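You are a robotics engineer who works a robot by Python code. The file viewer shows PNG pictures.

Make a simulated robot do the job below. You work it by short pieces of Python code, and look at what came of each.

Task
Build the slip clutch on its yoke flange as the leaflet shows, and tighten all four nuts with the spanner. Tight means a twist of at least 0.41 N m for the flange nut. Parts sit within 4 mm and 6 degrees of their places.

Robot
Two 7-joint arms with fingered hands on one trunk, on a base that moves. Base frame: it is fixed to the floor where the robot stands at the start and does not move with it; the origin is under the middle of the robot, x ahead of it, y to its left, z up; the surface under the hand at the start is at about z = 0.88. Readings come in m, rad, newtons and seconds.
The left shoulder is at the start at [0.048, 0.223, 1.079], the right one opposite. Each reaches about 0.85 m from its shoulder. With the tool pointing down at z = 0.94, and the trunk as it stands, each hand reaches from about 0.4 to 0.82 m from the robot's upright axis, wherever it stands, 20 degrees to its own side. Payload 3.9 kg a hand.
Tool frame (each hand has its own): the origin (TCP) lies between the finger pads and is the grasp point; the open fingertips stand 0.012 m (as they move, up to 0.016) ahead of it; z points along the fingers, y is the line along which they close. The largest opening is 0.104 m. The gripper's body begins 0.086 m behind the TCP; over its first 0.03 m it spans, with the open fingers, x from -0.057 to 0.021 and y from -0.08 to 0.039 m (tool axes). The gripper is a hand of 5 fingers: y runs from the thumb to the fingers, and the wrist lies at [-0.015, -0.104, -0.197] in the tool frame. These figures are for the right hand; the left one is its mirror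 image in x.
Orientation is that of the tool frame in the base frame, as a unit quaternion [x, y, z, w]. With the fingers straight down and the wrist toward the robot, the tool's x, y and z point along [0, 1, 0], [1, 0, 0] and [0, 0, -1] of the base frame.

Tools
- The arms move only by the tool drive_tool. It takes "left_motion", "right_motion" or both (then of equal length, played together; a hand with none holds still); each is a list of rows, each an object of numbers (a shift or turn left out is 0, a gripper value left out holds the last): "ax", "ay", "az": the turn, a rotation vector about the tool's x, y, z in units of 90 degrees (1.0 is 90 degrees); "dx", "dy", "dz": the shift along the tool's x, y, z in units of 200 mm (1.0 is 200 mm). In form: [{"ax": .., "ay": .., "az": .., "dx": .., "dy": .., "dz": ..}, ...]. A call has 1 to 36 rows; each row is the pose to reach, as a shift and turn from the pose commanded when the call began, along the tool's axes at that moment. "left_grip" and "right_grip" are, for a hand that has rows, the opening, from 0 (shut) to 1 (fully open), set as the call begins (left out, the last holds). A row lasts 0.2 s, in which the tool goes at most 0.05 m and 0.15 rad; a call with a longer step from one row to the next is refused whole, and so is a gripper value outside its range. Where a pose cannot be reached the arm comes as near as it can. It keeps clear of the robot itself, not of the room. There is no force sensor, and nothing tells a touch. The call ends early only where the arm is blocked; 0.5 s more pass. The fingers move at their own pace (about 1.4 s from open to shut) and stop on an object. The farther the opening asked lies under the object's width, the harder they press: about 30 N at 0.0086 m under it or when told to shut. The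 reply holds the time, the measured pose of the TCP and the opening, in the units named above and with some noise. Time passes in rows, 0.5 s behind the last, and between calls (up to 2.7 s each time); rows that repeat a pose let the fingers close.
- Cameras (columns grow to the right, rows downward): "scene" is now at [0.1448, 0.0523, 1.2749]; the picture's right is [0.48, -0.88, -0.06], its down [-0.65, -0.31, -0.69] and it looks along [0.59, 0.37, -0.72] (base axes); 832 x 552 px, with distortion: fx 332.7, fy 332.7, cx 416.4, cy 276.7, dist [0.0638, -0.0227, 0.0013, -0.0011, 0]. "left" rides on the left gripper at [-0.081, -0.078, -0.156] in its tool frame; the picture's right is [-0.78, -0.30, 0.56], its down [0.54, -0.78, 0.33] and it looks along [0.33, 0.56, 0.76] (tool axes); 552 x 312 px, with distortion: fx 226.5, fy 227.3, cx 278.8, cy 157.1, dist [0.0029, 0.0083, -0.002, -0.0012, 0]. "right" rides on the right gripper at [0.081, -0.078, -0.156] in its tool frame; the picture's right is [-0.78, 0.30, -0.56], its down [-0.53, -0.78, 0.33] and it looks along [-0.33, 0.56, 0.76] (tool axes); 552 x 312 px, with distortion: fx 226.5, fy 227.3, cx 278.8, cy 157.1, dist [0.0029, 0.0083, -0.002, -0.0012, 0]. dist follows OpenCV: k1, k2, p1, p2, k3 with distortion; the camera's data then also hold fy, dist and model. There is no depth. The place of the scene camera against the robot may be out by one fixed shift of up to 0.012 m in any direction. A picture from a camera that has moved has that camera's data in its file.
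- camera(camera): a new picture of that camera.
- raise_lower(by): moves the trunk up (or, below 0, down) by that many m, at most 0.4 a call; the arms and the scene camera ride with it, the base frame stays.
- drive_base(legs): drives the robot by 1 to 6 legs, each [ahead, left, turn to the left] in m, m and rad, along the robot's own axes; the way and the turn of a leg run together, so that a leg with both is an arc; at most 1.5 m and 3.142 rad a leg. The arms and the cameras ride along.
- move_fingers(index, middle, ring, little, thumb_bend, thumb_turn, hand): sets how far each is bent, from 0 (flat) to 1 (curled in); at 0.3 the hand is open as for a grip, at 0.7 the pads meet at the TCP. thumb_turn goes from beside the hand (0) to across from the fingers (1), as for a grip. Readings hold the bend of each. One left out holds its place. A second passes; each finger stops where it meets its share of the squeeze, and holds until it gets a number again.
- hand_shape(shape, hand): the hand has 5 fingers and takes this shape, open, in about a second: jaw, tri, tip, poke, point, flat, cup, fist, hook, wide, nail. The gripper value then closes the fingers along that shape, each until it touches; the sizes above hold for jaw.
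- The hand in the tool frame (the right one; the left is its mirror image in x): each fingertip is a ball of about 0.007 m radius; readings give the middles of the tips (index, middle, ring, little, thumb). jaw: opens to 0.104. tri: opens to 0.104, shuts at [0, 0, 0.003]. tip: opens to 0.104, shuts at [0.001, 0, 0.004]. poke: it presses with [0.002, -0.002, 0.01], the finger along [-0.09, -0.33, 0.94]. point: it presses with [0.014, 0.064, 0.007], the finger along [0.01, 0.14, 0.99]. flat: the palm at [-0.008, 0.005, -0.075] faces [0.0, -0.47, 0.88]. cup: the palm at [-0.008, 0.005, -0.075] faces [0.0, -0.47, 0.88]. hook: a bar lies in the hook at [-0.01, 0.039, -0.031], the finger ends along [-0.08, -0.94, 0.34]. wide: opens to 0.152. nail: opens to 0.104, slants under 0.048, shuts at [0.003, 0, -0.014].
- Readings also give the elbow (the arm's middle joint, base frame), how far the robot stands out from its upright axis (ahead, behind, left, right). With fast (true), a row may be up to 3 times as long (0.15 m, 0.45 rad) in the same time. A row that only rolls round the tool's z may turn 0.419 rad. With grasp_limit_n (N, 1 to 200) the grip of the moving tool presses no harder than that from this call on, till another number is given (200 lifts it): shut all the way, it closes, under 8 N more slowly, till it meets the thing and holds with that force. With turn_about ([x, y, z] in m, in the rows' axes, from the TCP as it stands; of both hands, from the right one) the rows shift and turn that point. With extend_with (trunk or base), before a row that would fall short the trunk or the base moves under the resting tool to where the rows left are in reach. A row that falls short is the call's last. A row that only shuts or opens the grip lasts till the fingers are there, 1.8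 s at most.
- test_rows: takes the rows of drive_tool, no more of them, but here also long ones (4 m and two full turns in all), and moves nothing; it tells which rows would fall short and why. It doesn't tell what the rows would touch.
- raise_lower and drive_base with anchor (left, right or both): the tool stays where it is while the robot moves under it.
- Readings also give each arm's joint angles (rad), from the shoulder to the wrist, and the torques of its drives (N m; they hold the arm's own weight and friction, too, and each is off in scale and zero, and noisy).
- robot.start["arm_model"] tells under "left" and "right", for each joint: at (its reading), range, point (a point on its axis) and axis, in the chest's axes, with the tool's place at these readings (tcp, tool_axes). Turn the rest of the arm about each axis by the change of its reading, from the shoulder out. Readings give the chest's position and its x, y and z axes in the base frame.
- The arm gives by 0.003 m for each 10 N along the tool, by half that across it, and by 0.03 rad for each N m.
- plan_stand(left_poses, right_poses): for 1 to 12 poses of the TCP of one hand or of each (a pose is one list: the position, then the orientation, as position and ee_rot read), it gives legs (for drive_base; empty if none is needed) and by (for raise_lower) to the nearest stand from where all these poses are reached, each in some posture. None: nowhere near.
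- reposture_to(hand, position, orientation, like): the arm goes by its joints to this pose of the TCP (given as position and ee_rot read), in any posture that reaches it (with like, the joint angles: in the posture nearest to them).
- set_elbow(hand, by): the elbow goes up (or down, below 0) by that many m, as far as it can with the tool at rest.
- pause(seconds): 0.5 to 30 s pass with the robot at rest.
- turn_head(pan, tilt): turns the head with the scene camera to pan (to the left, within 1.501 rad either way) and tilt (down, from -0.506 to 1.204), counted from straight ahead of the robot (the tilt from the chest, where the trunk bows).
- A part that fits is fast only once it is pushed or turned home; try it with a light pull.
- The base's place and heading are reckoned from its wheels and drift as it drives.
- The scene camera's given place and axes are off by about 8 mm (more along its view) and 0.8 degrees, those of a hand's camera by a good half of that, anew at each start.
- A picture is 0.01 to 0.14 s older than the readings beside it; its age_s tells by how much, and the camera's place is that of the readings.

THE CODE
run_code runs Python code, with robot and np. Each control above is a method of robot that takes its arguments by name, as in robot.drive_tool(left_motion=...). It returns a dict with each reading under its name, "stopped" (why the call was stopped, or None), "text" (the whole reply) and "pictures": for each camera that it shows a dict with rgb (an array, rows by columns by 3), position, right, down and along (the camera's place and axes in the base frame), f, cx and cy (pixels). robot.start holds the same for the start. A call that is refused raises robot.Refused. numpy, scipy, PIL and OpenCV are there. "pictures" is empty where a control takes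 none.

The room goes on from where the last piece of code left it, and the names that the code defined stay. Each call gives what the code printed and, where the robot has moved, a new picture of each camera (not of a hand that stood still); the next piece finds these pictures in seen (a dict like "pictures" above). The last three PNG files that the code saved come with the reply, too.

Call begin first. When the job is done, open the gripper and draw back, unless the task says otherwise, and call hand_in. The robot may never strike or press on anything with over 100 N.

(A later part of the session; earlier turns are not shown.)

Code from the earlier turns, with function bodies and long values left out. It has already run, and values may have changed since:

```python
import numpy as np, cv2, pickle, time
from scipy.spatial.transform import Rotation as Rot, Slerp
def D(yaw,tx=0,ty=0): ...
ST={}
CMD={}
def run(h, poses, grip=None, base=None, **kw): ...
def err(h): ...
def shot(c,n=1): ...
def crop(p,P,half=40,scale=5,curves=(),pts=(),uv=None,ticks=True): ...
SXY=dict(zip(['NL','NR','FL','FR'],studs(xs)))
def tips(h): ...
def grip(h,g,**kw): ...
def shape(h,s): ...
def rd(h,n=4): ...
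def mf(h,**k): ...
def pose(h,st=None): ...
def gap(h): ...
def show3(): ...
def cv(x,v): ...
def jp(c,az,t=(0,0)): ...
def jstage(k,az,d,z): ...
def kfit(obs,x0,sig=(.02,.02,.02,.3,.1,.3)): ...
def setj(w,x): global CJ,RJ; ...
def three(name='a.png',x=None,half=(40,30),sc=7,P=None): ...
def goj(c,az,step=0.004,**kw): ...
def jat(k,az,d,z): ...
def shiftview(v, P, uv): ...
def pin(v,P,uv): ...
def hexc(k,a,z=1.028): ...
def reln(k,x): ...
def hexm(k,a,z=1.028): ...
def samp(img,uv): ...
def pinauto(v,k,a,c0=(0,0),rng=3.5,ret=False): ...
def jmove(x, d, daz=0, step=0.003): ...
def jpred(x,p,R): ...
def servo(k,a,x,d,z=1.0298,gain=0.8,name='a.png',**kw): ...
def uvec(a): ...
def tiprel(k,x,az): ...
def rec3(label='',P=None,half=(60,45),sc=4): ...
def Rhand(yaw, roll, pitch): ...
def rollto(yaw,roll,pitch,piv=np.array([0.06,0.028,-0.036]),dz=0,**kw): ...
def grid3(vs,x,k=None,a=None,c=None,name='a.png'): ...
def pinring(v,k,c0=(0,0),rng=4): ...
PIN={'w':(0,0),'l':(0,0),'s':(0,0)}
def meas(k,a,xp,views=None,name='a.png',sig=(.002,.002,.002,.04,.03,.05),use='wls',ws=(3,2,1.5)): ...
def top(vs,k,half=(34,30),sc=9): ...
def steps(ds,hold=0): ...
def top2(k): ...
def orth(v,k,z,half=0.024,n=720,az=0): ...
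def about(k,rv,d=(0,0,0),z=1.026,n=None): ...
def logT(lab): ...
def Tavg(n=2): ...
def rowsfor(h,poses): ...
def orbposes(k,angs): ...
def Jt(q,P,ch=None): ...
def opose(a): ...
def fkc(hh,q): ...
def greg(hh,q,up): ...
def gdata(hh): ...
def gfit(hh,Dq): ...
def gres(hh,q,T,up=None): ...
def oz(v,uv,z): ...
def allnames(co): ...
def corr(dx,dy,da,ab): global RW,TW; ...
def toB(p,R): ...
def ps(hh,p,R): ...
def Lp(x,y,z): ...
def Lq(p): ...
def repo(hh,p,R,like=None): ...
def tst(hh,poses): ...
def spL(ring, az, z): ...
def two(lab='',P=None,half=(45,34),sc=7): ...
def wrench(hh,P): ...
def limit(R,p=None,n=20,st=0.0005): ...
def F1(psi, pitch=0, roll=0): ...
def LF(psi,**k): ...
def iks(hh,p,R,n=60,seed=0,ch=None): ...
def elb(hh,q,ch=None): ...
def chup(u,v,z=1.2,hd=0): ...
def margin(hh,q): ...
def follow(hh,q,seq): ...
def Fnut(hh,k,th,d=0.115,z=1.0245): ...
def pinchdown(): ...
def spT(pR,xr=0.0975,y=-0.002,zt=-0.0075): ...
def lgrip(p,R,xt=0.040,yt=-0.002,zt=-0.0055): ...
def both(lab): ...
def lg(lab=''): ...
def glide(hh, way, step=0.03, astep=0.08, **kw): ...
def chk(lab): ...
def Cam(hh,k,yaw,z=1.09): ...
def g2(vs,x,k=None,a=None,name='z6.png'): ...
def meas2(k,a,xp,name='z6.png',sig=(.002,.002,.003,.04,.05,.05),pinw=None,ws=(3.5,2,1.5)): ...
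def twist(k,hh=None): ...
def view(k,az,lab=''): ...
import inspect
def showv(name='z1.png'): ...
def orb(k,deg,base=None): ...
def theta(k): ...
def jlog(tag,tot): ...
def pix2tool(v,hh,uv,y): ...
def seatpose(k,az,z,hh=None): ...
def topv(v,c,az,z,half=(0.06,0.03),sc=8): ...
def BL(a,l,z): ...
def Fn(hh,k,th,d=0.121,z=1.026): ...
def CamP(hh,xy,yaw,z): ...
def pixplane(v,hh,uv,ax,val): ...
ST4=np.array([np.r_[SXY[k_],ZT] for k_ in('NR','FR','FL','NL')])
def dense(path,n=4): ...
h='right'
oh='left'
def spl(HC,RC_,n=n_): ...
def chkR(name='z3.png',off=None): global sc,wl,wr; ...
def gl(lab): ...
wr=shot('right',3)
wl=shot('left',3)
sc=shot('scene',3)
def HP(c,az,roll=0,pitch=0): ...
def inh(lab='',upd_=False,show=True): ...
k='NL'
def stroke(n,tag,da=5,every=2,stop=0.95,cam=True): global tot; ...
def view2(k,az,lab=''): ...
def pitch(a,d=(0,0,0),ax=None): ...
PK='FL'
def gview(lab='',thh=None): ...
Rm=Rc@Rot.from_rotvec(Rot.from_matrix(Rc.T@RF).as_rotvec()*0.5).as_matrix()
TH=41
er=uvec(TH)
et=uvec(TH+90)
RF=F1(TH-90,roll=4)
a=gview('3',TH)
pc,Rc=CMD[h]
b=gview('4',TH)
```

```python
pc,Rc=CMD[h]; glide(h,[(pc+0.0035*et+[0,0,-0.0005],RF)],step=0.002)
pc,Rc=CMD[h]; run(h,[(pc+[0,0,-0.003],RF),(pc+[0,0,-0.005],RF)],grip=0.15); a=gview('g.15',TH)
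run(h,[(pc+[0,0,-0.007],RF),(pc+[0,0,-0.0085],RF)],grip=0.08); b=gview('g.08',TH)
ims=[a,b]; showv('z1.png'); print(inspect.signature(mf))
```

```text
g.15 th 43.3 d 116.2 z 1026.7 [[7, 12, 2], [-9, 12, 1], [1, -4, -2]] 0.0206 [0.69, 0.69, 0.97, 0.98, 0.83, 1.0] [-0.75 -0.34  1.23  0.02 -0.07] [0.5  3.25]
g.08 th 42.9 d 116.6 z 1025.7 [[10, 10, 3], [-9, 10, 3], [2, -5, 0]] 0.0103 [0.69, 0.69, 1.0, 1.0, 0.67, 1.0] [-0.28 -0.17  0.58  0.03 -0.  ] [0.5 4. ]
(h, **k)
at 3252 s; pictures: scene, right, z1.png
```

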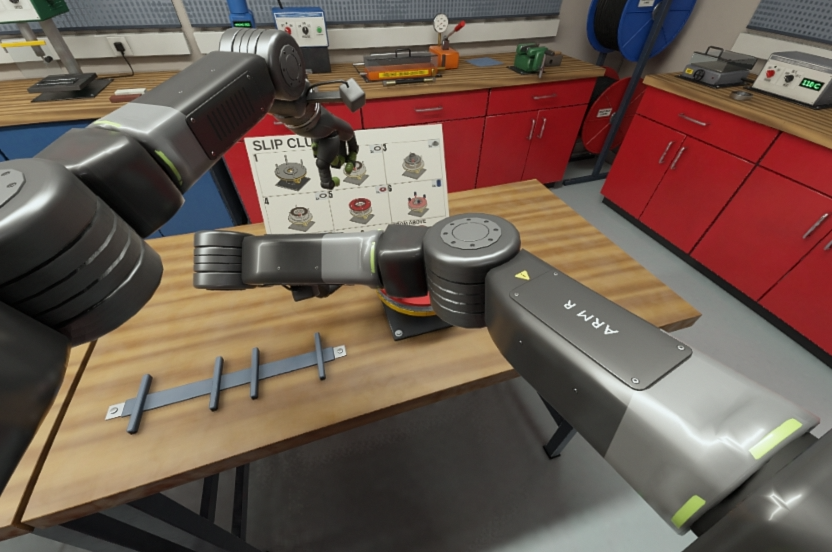

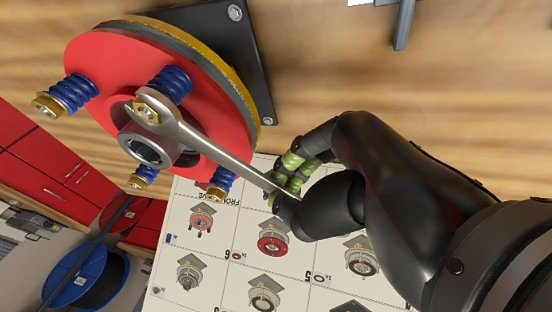

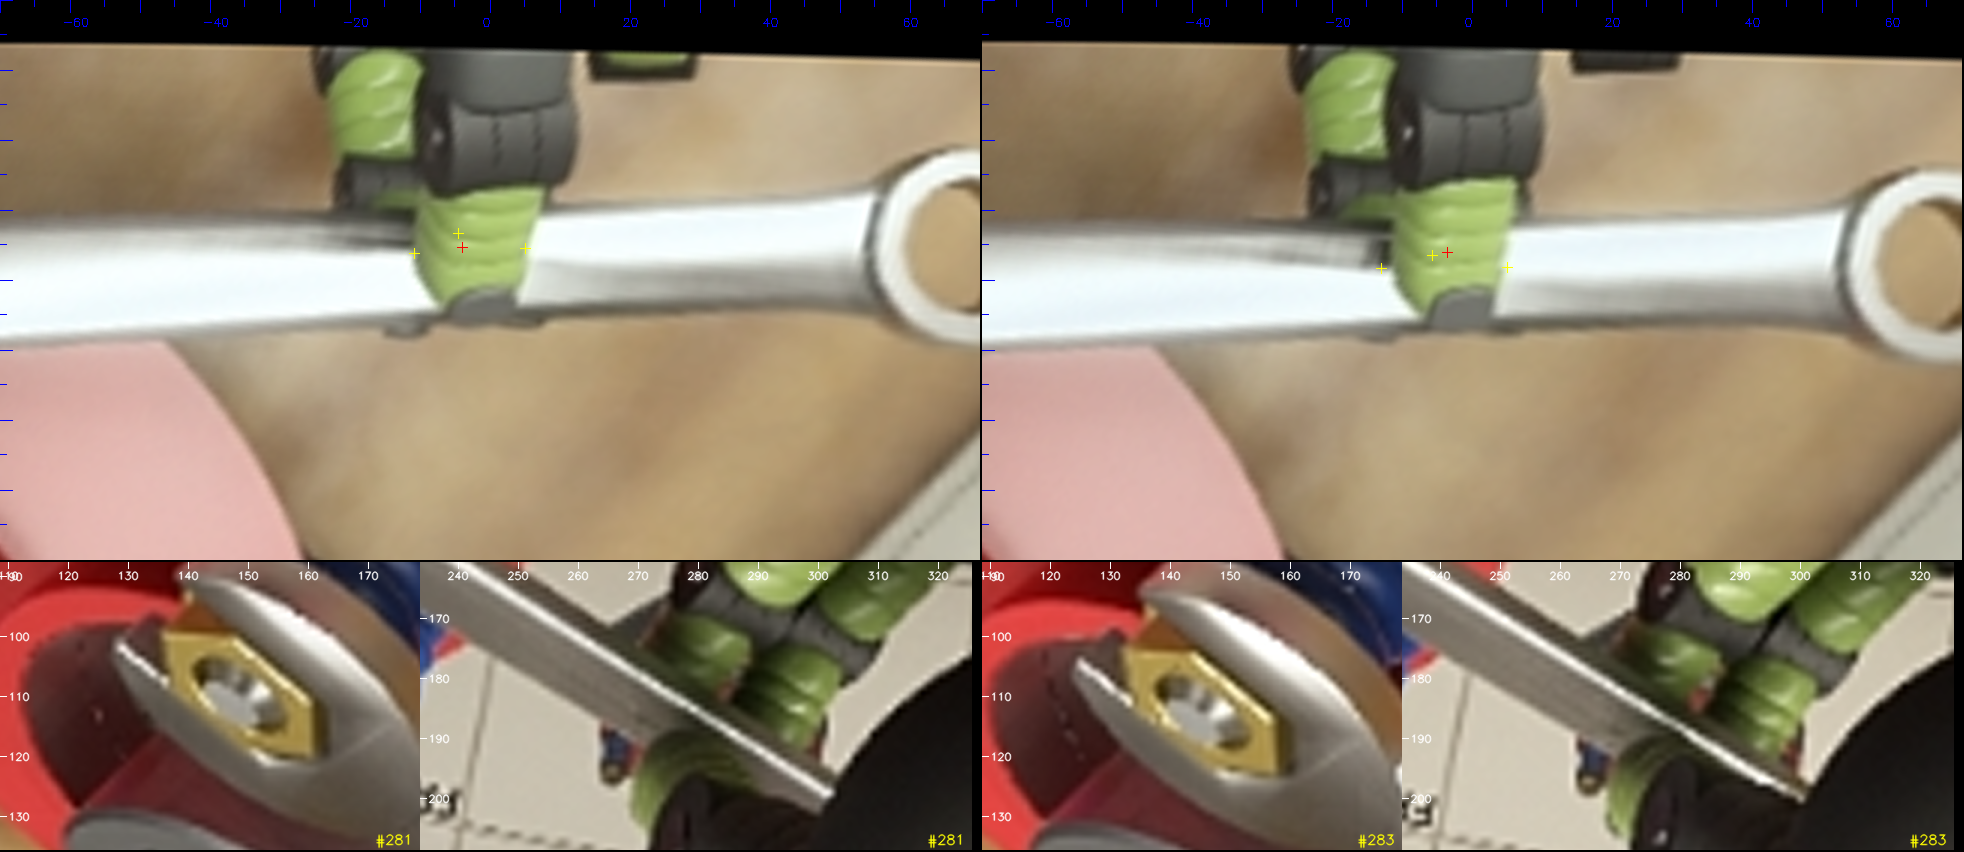

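```python
mf(h,thumb_bend=0.62); print((rd(h,2)[0][[0,1,4]]*1e3).round(1).tolist(),ST['right_bend'])
pc,Rc=CMD[h]; glide(h,[(pc+[0,0,-0.002]-0.001*et,RF)],step=0.002)
mf(h,index=0.715,middle=0.715); print((rd(h,2)[0][[0,1,4]]*1e3).round(1).tolist(),ST['right_bend'])
a=gview('shelf',TH)
ims=[a]; showv('z2.png')
```

```text
[[9.2, 10.8, 2.7], [-10.5, 10.8, 3.0], [-0.3, -12.1, -0.6]] [0.68, 0.68, 1.0, 1.0, 0.62, 1.0]
[[6.3, 10.4, 3.3], [-10.5, 10.8, 3.0], [2.6, -7.1, -2.2]] [0.67, 0.68, 1.0, 1.0, 0.63, 1.0]
shelf th 42.3 d 116.7 z 1021.1 [[6, 10, 3], [-10, 11, 3], [3, -7, -2]] 0.0035 [0.67, 0.68, 1.0, 1.0, 0.63, 1.0] [-0.51 -0.27  0.57  0.07  0.01] [0.75 3.75]
at 3255 s; pictures: scene, right, z2.png
```

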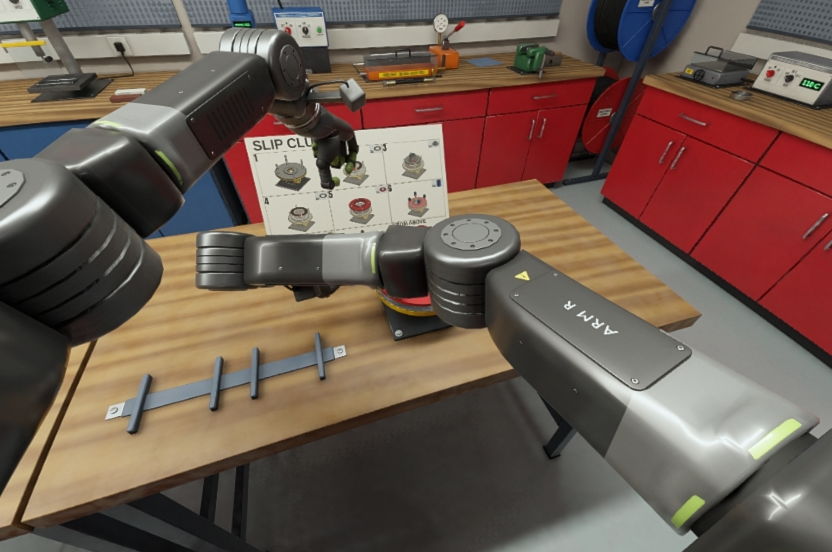

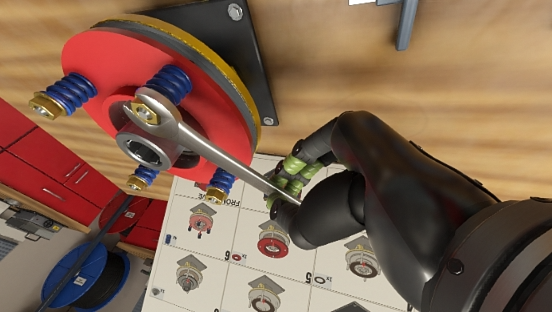

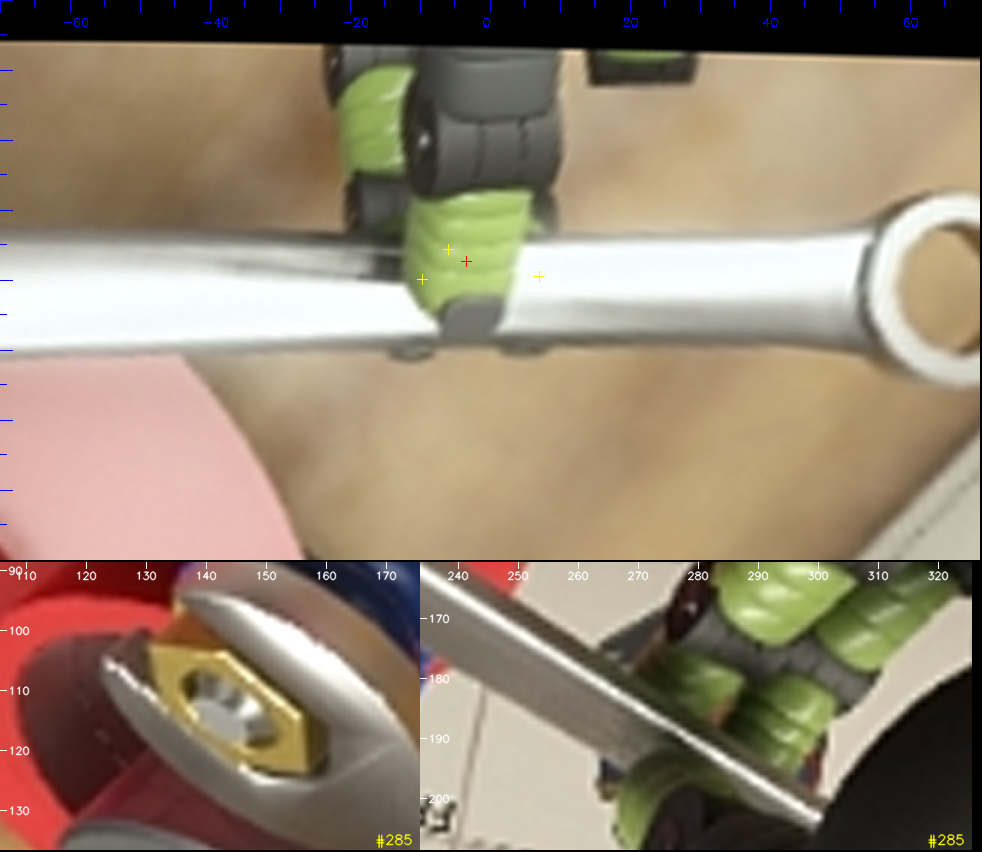

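```python
pc,Rc=CMD[h]; glide(h,[(pc+[0,0,0.004],RF)],step=0.002)
print((tips('left')*1e3).round(0).tolist(),ST['left_width'])
RP=np.array([0.6775,0.2558,1.0235])
for yw in (-40,-55,-70,-85):
    print(yw,tst('left',[(RP+[0,0,0.10],D(yw)),(RP+[0,0,0.04],D(yw)),(RP,D(yw))]).split('\n')[0])
print(ST['left_elbow'],ST['right_elbow'])
```

```text
[[-2.0, 23.0, -14.0], [10.0, -4.0, -47.0], [25.0, -6.0, -55.0], [37.0, -9.0, -62.0], [-1.0, -25.0, -15.0]] 0.0342
-40 every row is in reach
-55 every row is in reach
-70 every row is in reach
-85 left hand would fall short: row 1, 2, 3 (row 1: the arm is stretched; short by 0.027 m and 0.401 rad; the last pose is in reach with the trunk moved by -0.15 m; with extend_with the robot looks for a place from which the rows are in reach)
[0.2402, 0.5028, 1.2759] [0.322, 0.1977, 1.185]
at 3256 s; pictures: scene, right
```

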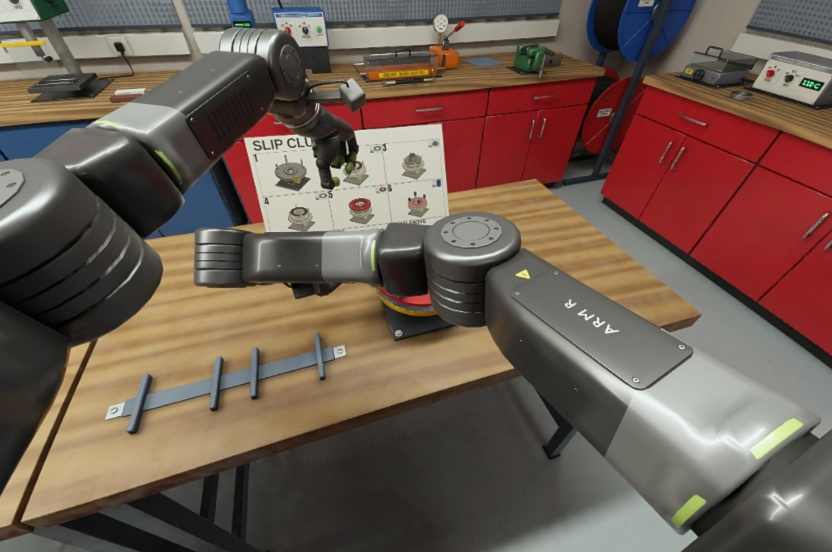

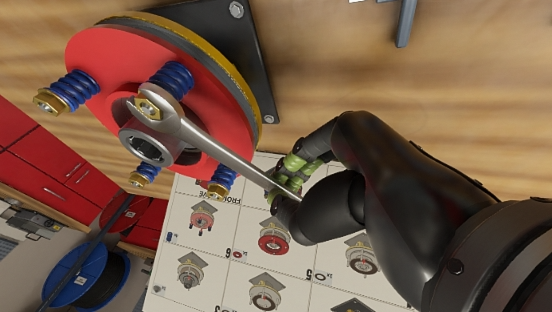

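```python
shape('left','tri'); grip('left',0.40)
RLr=D(-55); tgl=RP+[0,0,0.002]
glide('left',[(tgl+[0,0,0.10],RLr),(tgl+[0,0,0.03],RLr)],step=0.025)
def ringc(c,r=0.013):
    t=np.linspace(0,2*np.pi,40); return np.c_[c[0]+r*np.cos(t),c[1]+r*np.sin(t),np.full(40,c[2]+0.0045)]
def chkL(name):
    global wl,wr,sc
    wl=shot('left',2); wr=shot('right',1); sc=shot('scene',1); p,R=pose('left'); T=[p+R@t for t in tips('left')[[0,1,4]]]
    globals()['ims']=[[crop(wl,RP,(70,55),7,curves=[ringc(RP)],pts=T+[ST4[2]])],[crop(sc,RP,(40,40),9,curves=[ringc(RP)],pts=T)]]; showv(name); print(err('left')[0].round(1),(tips('left')[[0,1,4]]*1e3).round(0).tolist())
chkL('z3.png')
```

```text
[-2.3 -0.5 -0.1] [[-10.0, 28.0, 4.0], [9.0, 28.0, 3.0], [-0.0, -28.0, 2.0]]
at 3262 s; pictures: scene, left, z3.png
```

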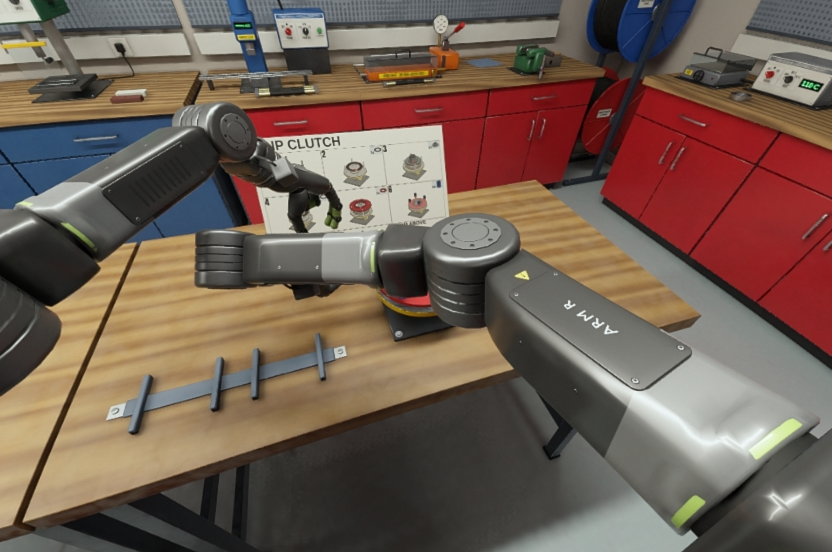

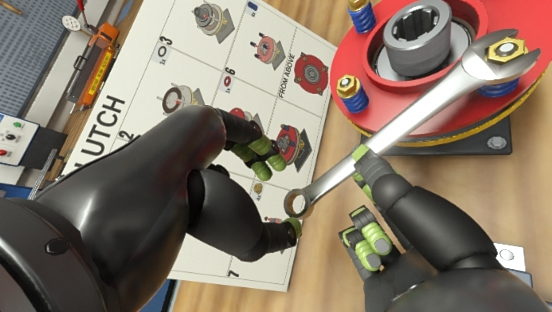

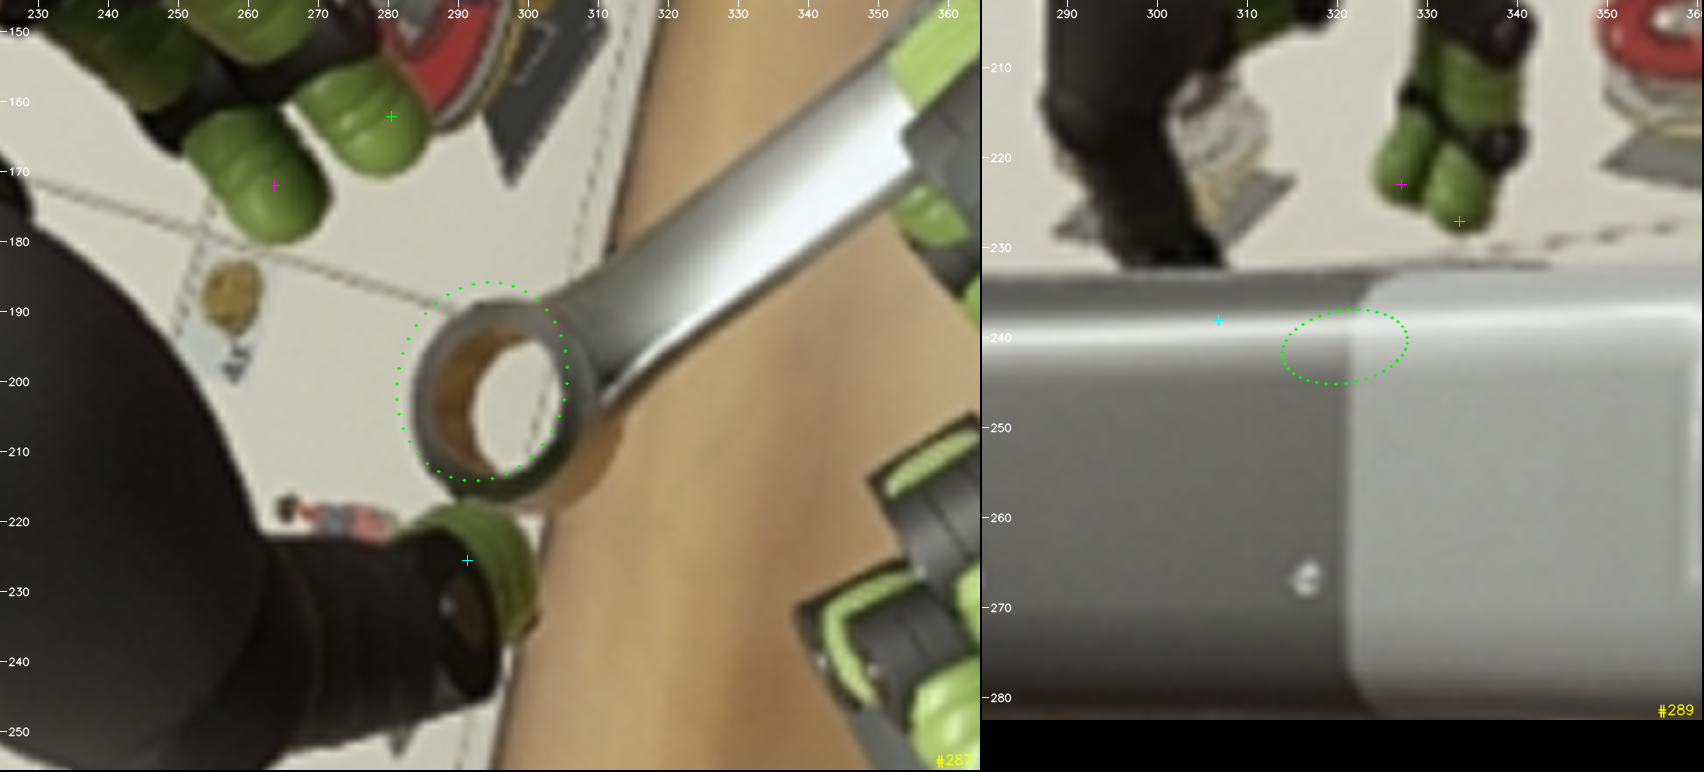

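```python
RP=RP+RLr@np.array([-0.001,-0.002,0.001]); tgl=RP+[0,0,0.002]
glide('left',[(tgl+[0,0,0.015],RLr),(tgl,RLr)],step=0.008)
chkL('z1.png')
```

```text
[-1.3  0.4 -2.3] [[-10.0, 28.0, 4.0], [9.0, 28.0, 3.0], [-0.0, -28.0, 2.0]]
at 3264 s; pictures: scene, left, z1.png
```

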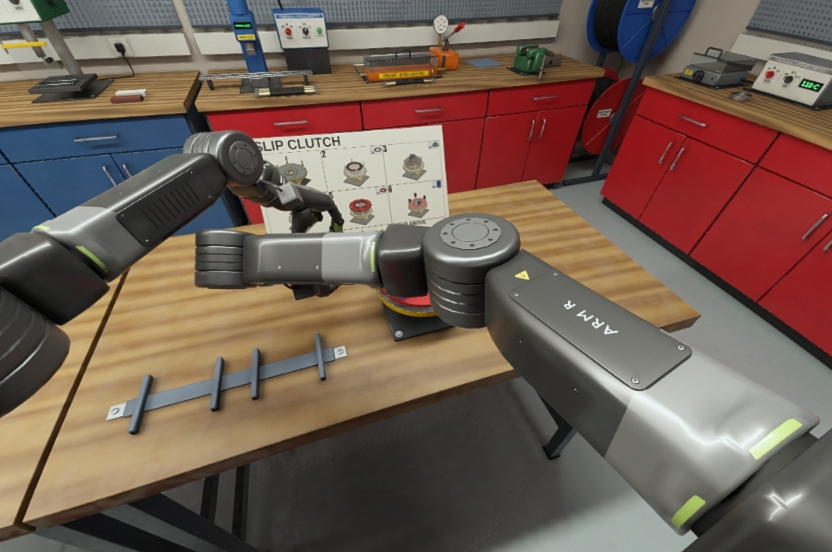

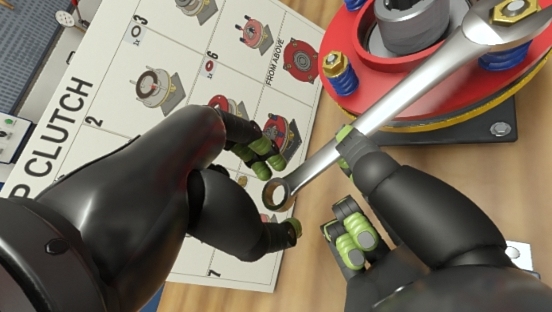

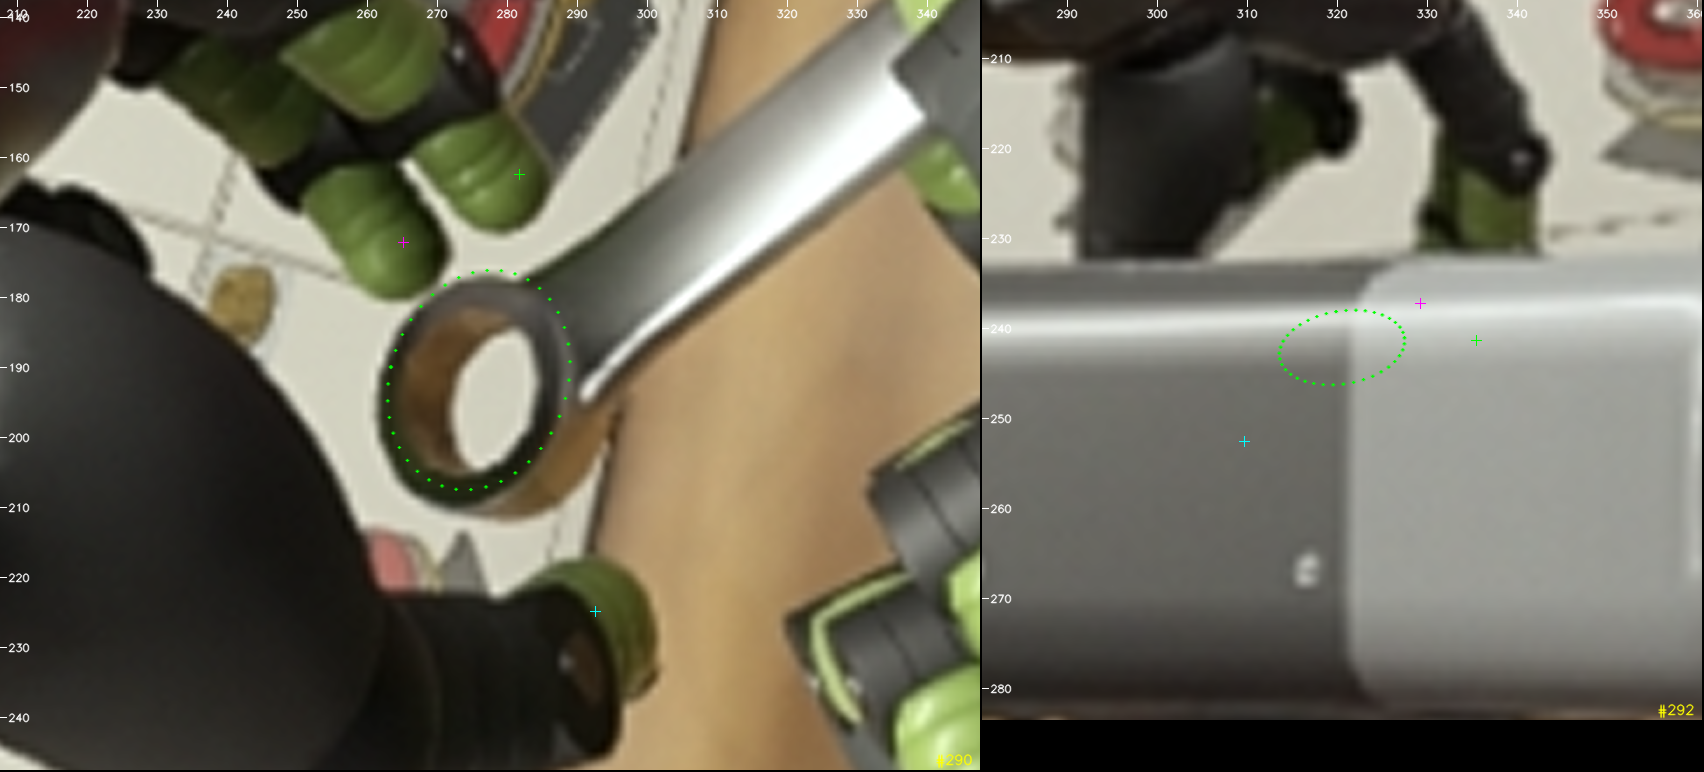

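```python
w0=shot('right',1)
grip('left',0.0,hold=3,grasp_limit_n=7); print(ST['left_width'],(tips('left')[[0,1,4]]*1e3).round(0).tolist())
w1=shot('right',1)
if 0.012<ST['left_width']<0.032:
    grip('right',0.36,hold=2); 
    pc,Rc=CMD['right']; glide('right',[(pc+[0,0,-0.003]-0.0005*et,Rc)],step=0.002)
wr=shot('right',2); wl=shot('left',2); p,R=pose('right'); T=[p+R@t for t in tips('right')[[0,1,4]]]
print((tips('right')[[0,1,4]]*1e3).round(0).tolist(),ST['right_bend'],(tips('left')[[0,1,4]]*1e3).round(0).tolist(),p)
ims=[[crop(v,None,(70,45),4,uv=(225,160)) for v in (w0,w1)],[crop(wr,None,(70,45),8,uv=(250,175),pts=T)],[crop(wl,None,(70,55),6,uv=(325,165),pts=T)]]; showv('z2.png')
```

```text
0.0201 [[-8.0, 15.0, 3.0], [8.0, 17.0, 4.0], [-0.0, -19.0, 3.0]]
[[9.0, 26.0, 4.0], [-9.0, 25.0, 3.0], [0.0, -28.0, 3.0]] [0.56, 0.56, 0.95, 0.96, 0.55, 1.0] [[-8.0, 15.0, 3.0], [8.0, 17.0, 4.0], [-0.0, -19.0, 3.0]] [0.6217 0.2115 1.0231]
at 3269 s; pictures: scene, right, left
```

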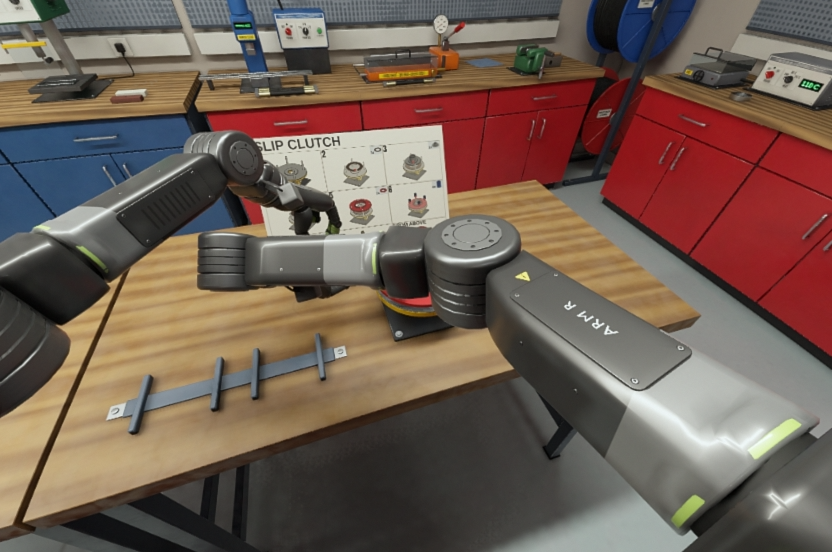

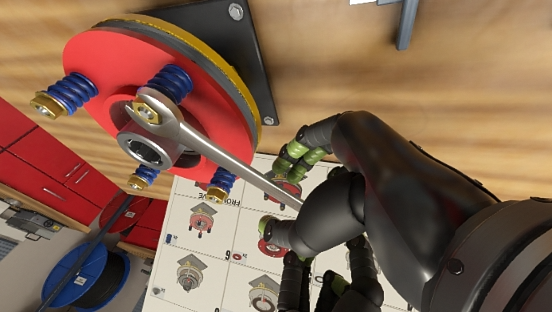

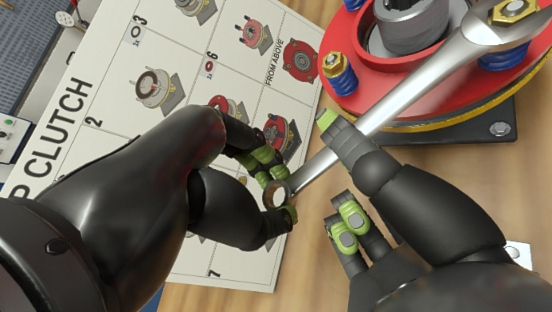

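View /workdir/runs/start0/z2.png

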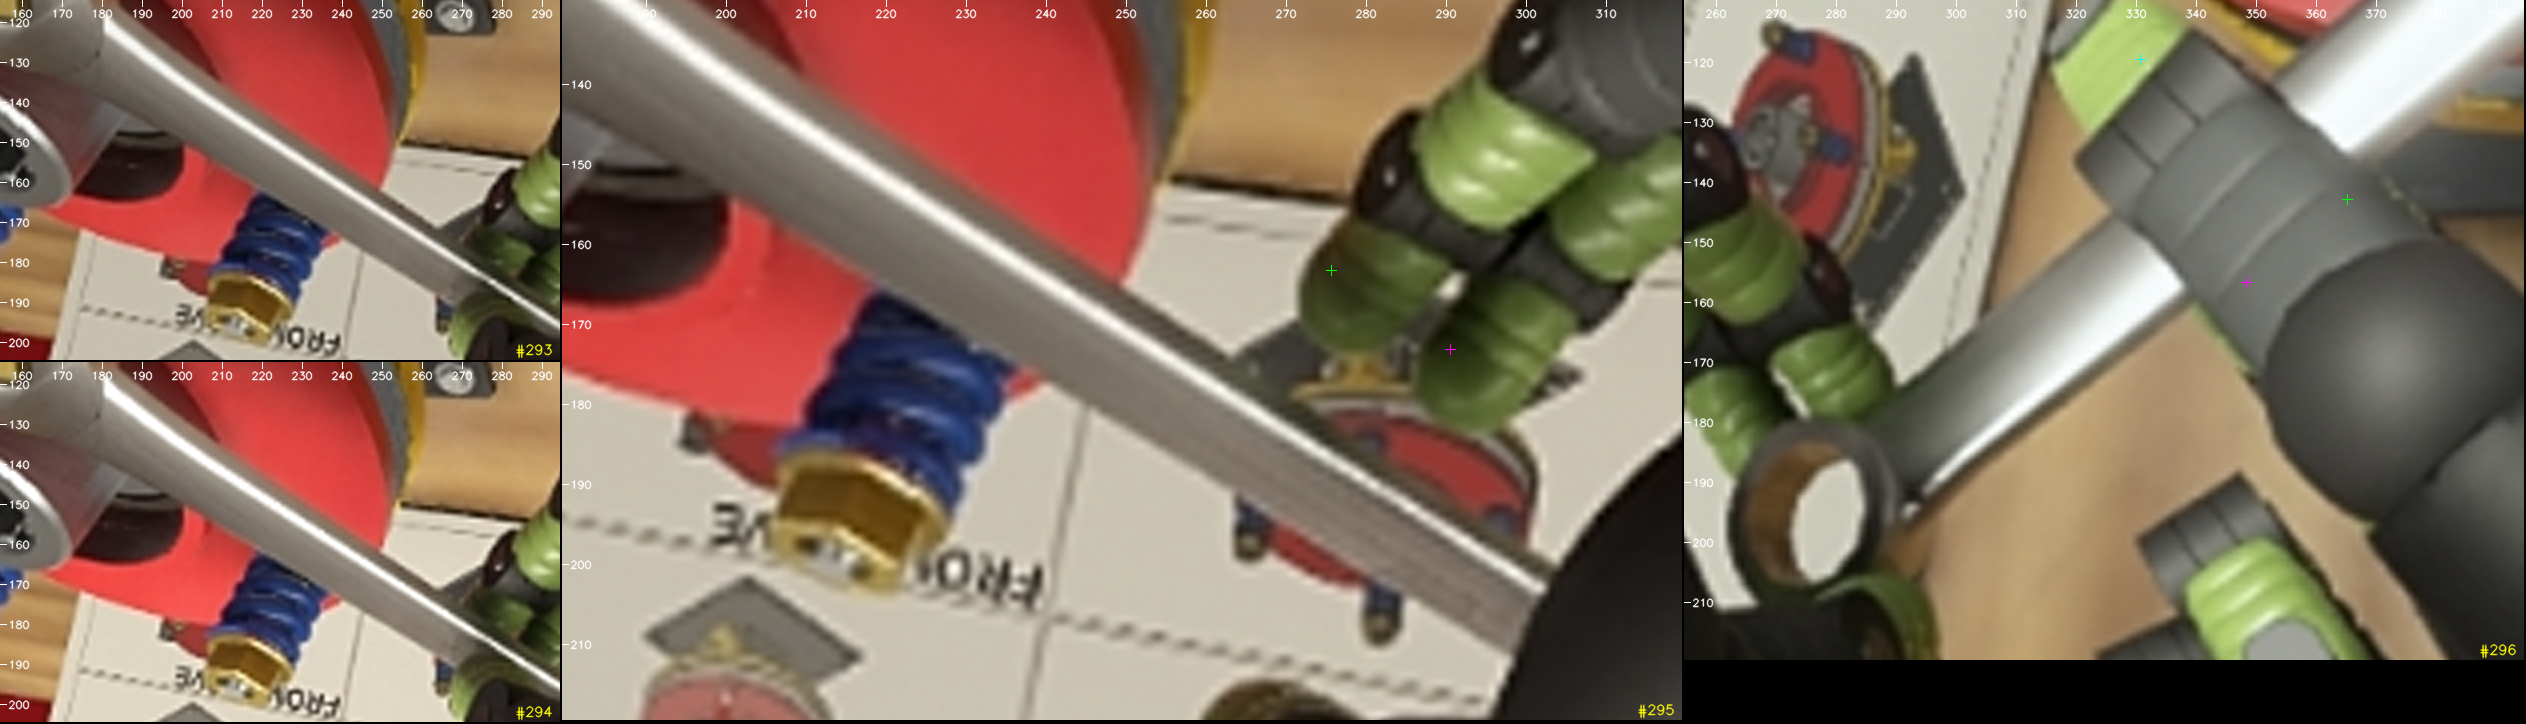

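```python
grip('right',0.17)
wr=shot('right',3); wl=shot('left',3); p,R=pose('right'); tp=rd('right',3)[0]; T=[p+R@t for t in tp[[0,1,4]]]
print((tp[[0,1,4]]*1e3).round(1).tolist(),ST['right_bend'])
def hline(y,z): return [np.array([p+R@np.array([x_,y-0.00275,z+dz]) for x_ in np.linspace(-0.04,0.06,26)]) for dz in(-0.0075,0.0075)]
ims=[[crop(wr,None,(45,35),11,uv=(270,190),pts=T,curves=hline(-0.0013,0.001))],[crop(wl,None,(40,35),11,uv=(342,142),pts=T,curves=hline(-0.0013,0.001))]]; showv('z3.png')
```

```text
[[8.9, 15.7, 4.0], [-9.6, 16.4, 4.0], [-0.1, -16.6, 2.5]] [0.63, 0.63, 0.95, 0.96, 0.63, 1.0]
at 3271 s; pictures: scene, right, z3.png
```

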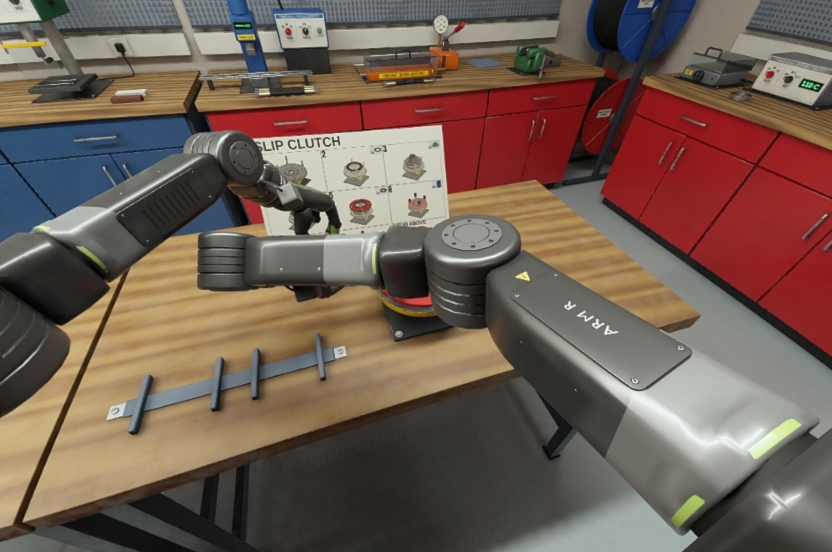

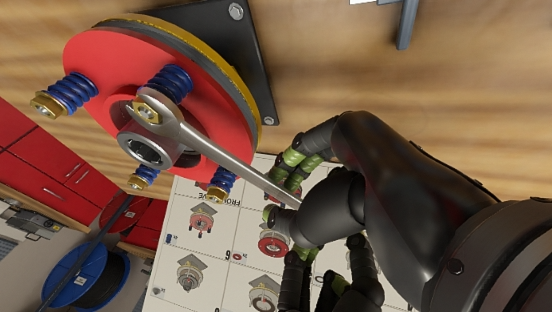

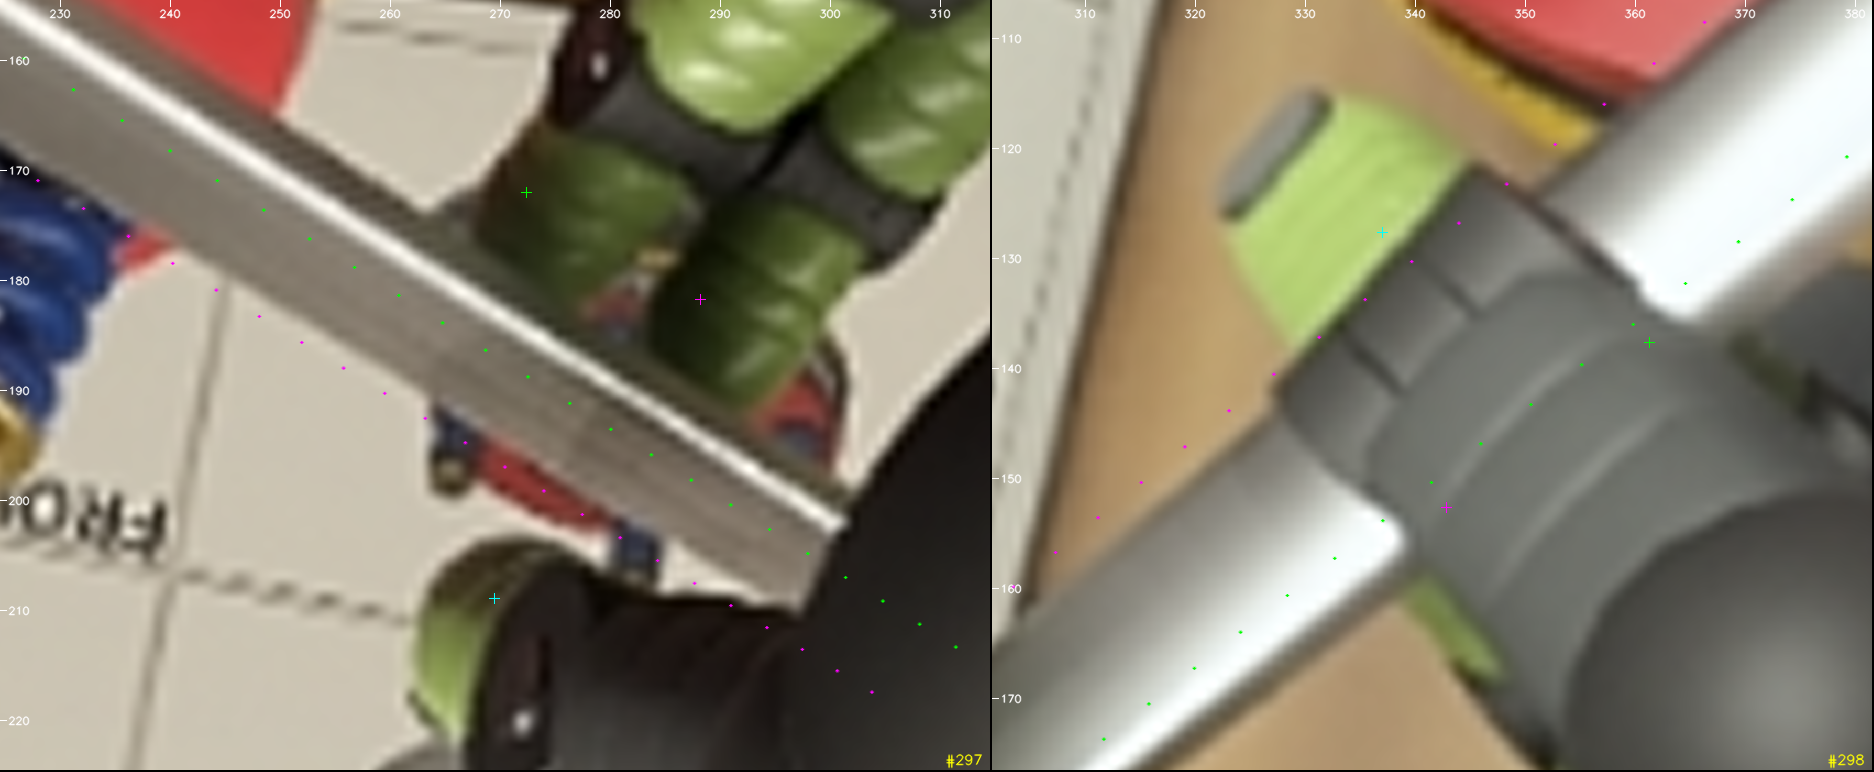

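```python
pc,Rc=CMD['right']; glide('right',[(pc+[0,0,-0.0012],Rc)],step=0.002)
grip('right',0.30)
ims=[]
def gl(lab):
    w=shot('right',1); o=shot('left',1); T=rd('right',3)[0]; p=pose('right')[0]
    print(lab,'t',ST['t'],ST['right_width'],(T[[0,1,4]]*1e3).round(1).tolist(),ST['right_bend'])
    ims.append([crop(w,None,(100,65),2,uv=(205,150)),crop(w,None,(25,20),8,uv=(275,190)),crop(o,p,(33,28),6)])
gl('open')
grip('right',0.0,hold=2,grasp_limit_n=30); gl('closed')
showv('z1.png')
```

```text
open t 3272.6 0.0299 [[9.0, 23.2, 3.8], [-8.8, 23.0, 4.2], [-0.1, -24.3, 2.5]] [0.57, 0.58, 0.95, 0.96, 0.58, 1.0]
closed t 3275.0 0.0 [[7.9, 6.0, 4.2], [-9.0, 6.9, 3.4], [0.5, -6.9, 2.2]] [0.7, 0.7, 1.0, 1.0, 0.69, 1.0]
at 3275 s; pictures: scene, right, z1.png
```

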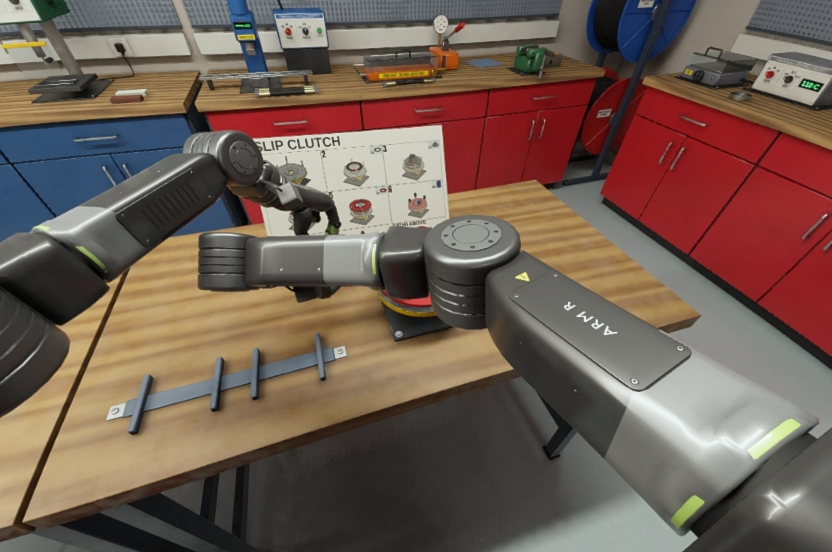

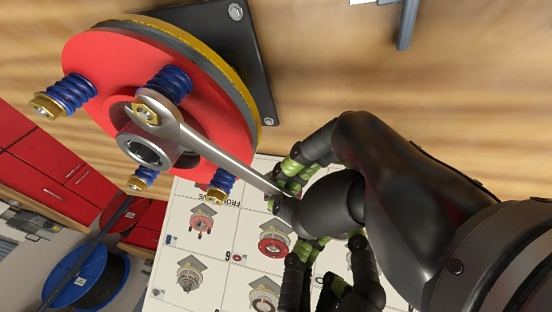

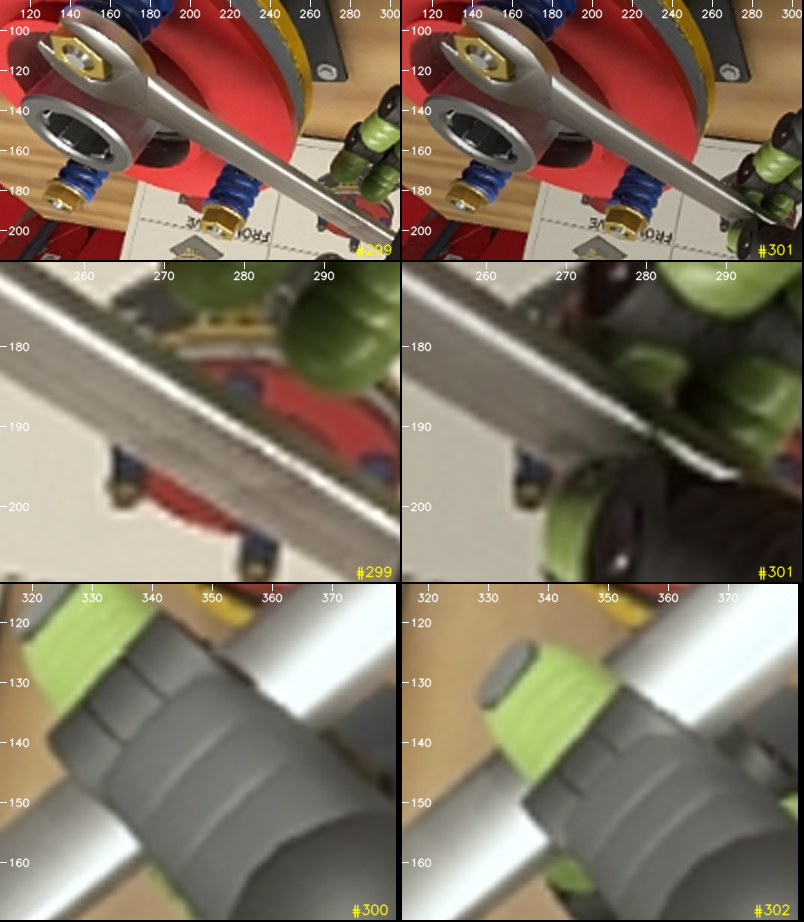

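```python
ims=[]
grip('right',0.30,hold=1)
pc,Rc=CMD['right']; glide('right',[(pc+0.0022*et+[0,0,-0.0008],Rc)],step=0.002); gl('open')
grip('right',0.0,hold=2,grasp_limit_n=30); gl('closed')
showv('z2.png')
```

```text
open t 3277.3 0.0329 [[8.0, 23.6, 3.8], [-9.5, 23.4, 2.3], [-0.1, -23.3, 3.1]] [0.58, 0.58, 0.95, 0.96, 0.57, 1.0]
closed t 3279.7 0.0 [[10.0, 6.3, 5.6], [-8.2, 6.6, 3.3], [0.2, -7.8, 2.0]] [0.69, 0.7, 0.99, 1.0, 0.68, 1.0]
at 3280 s; pictures: scene, z2.png
```

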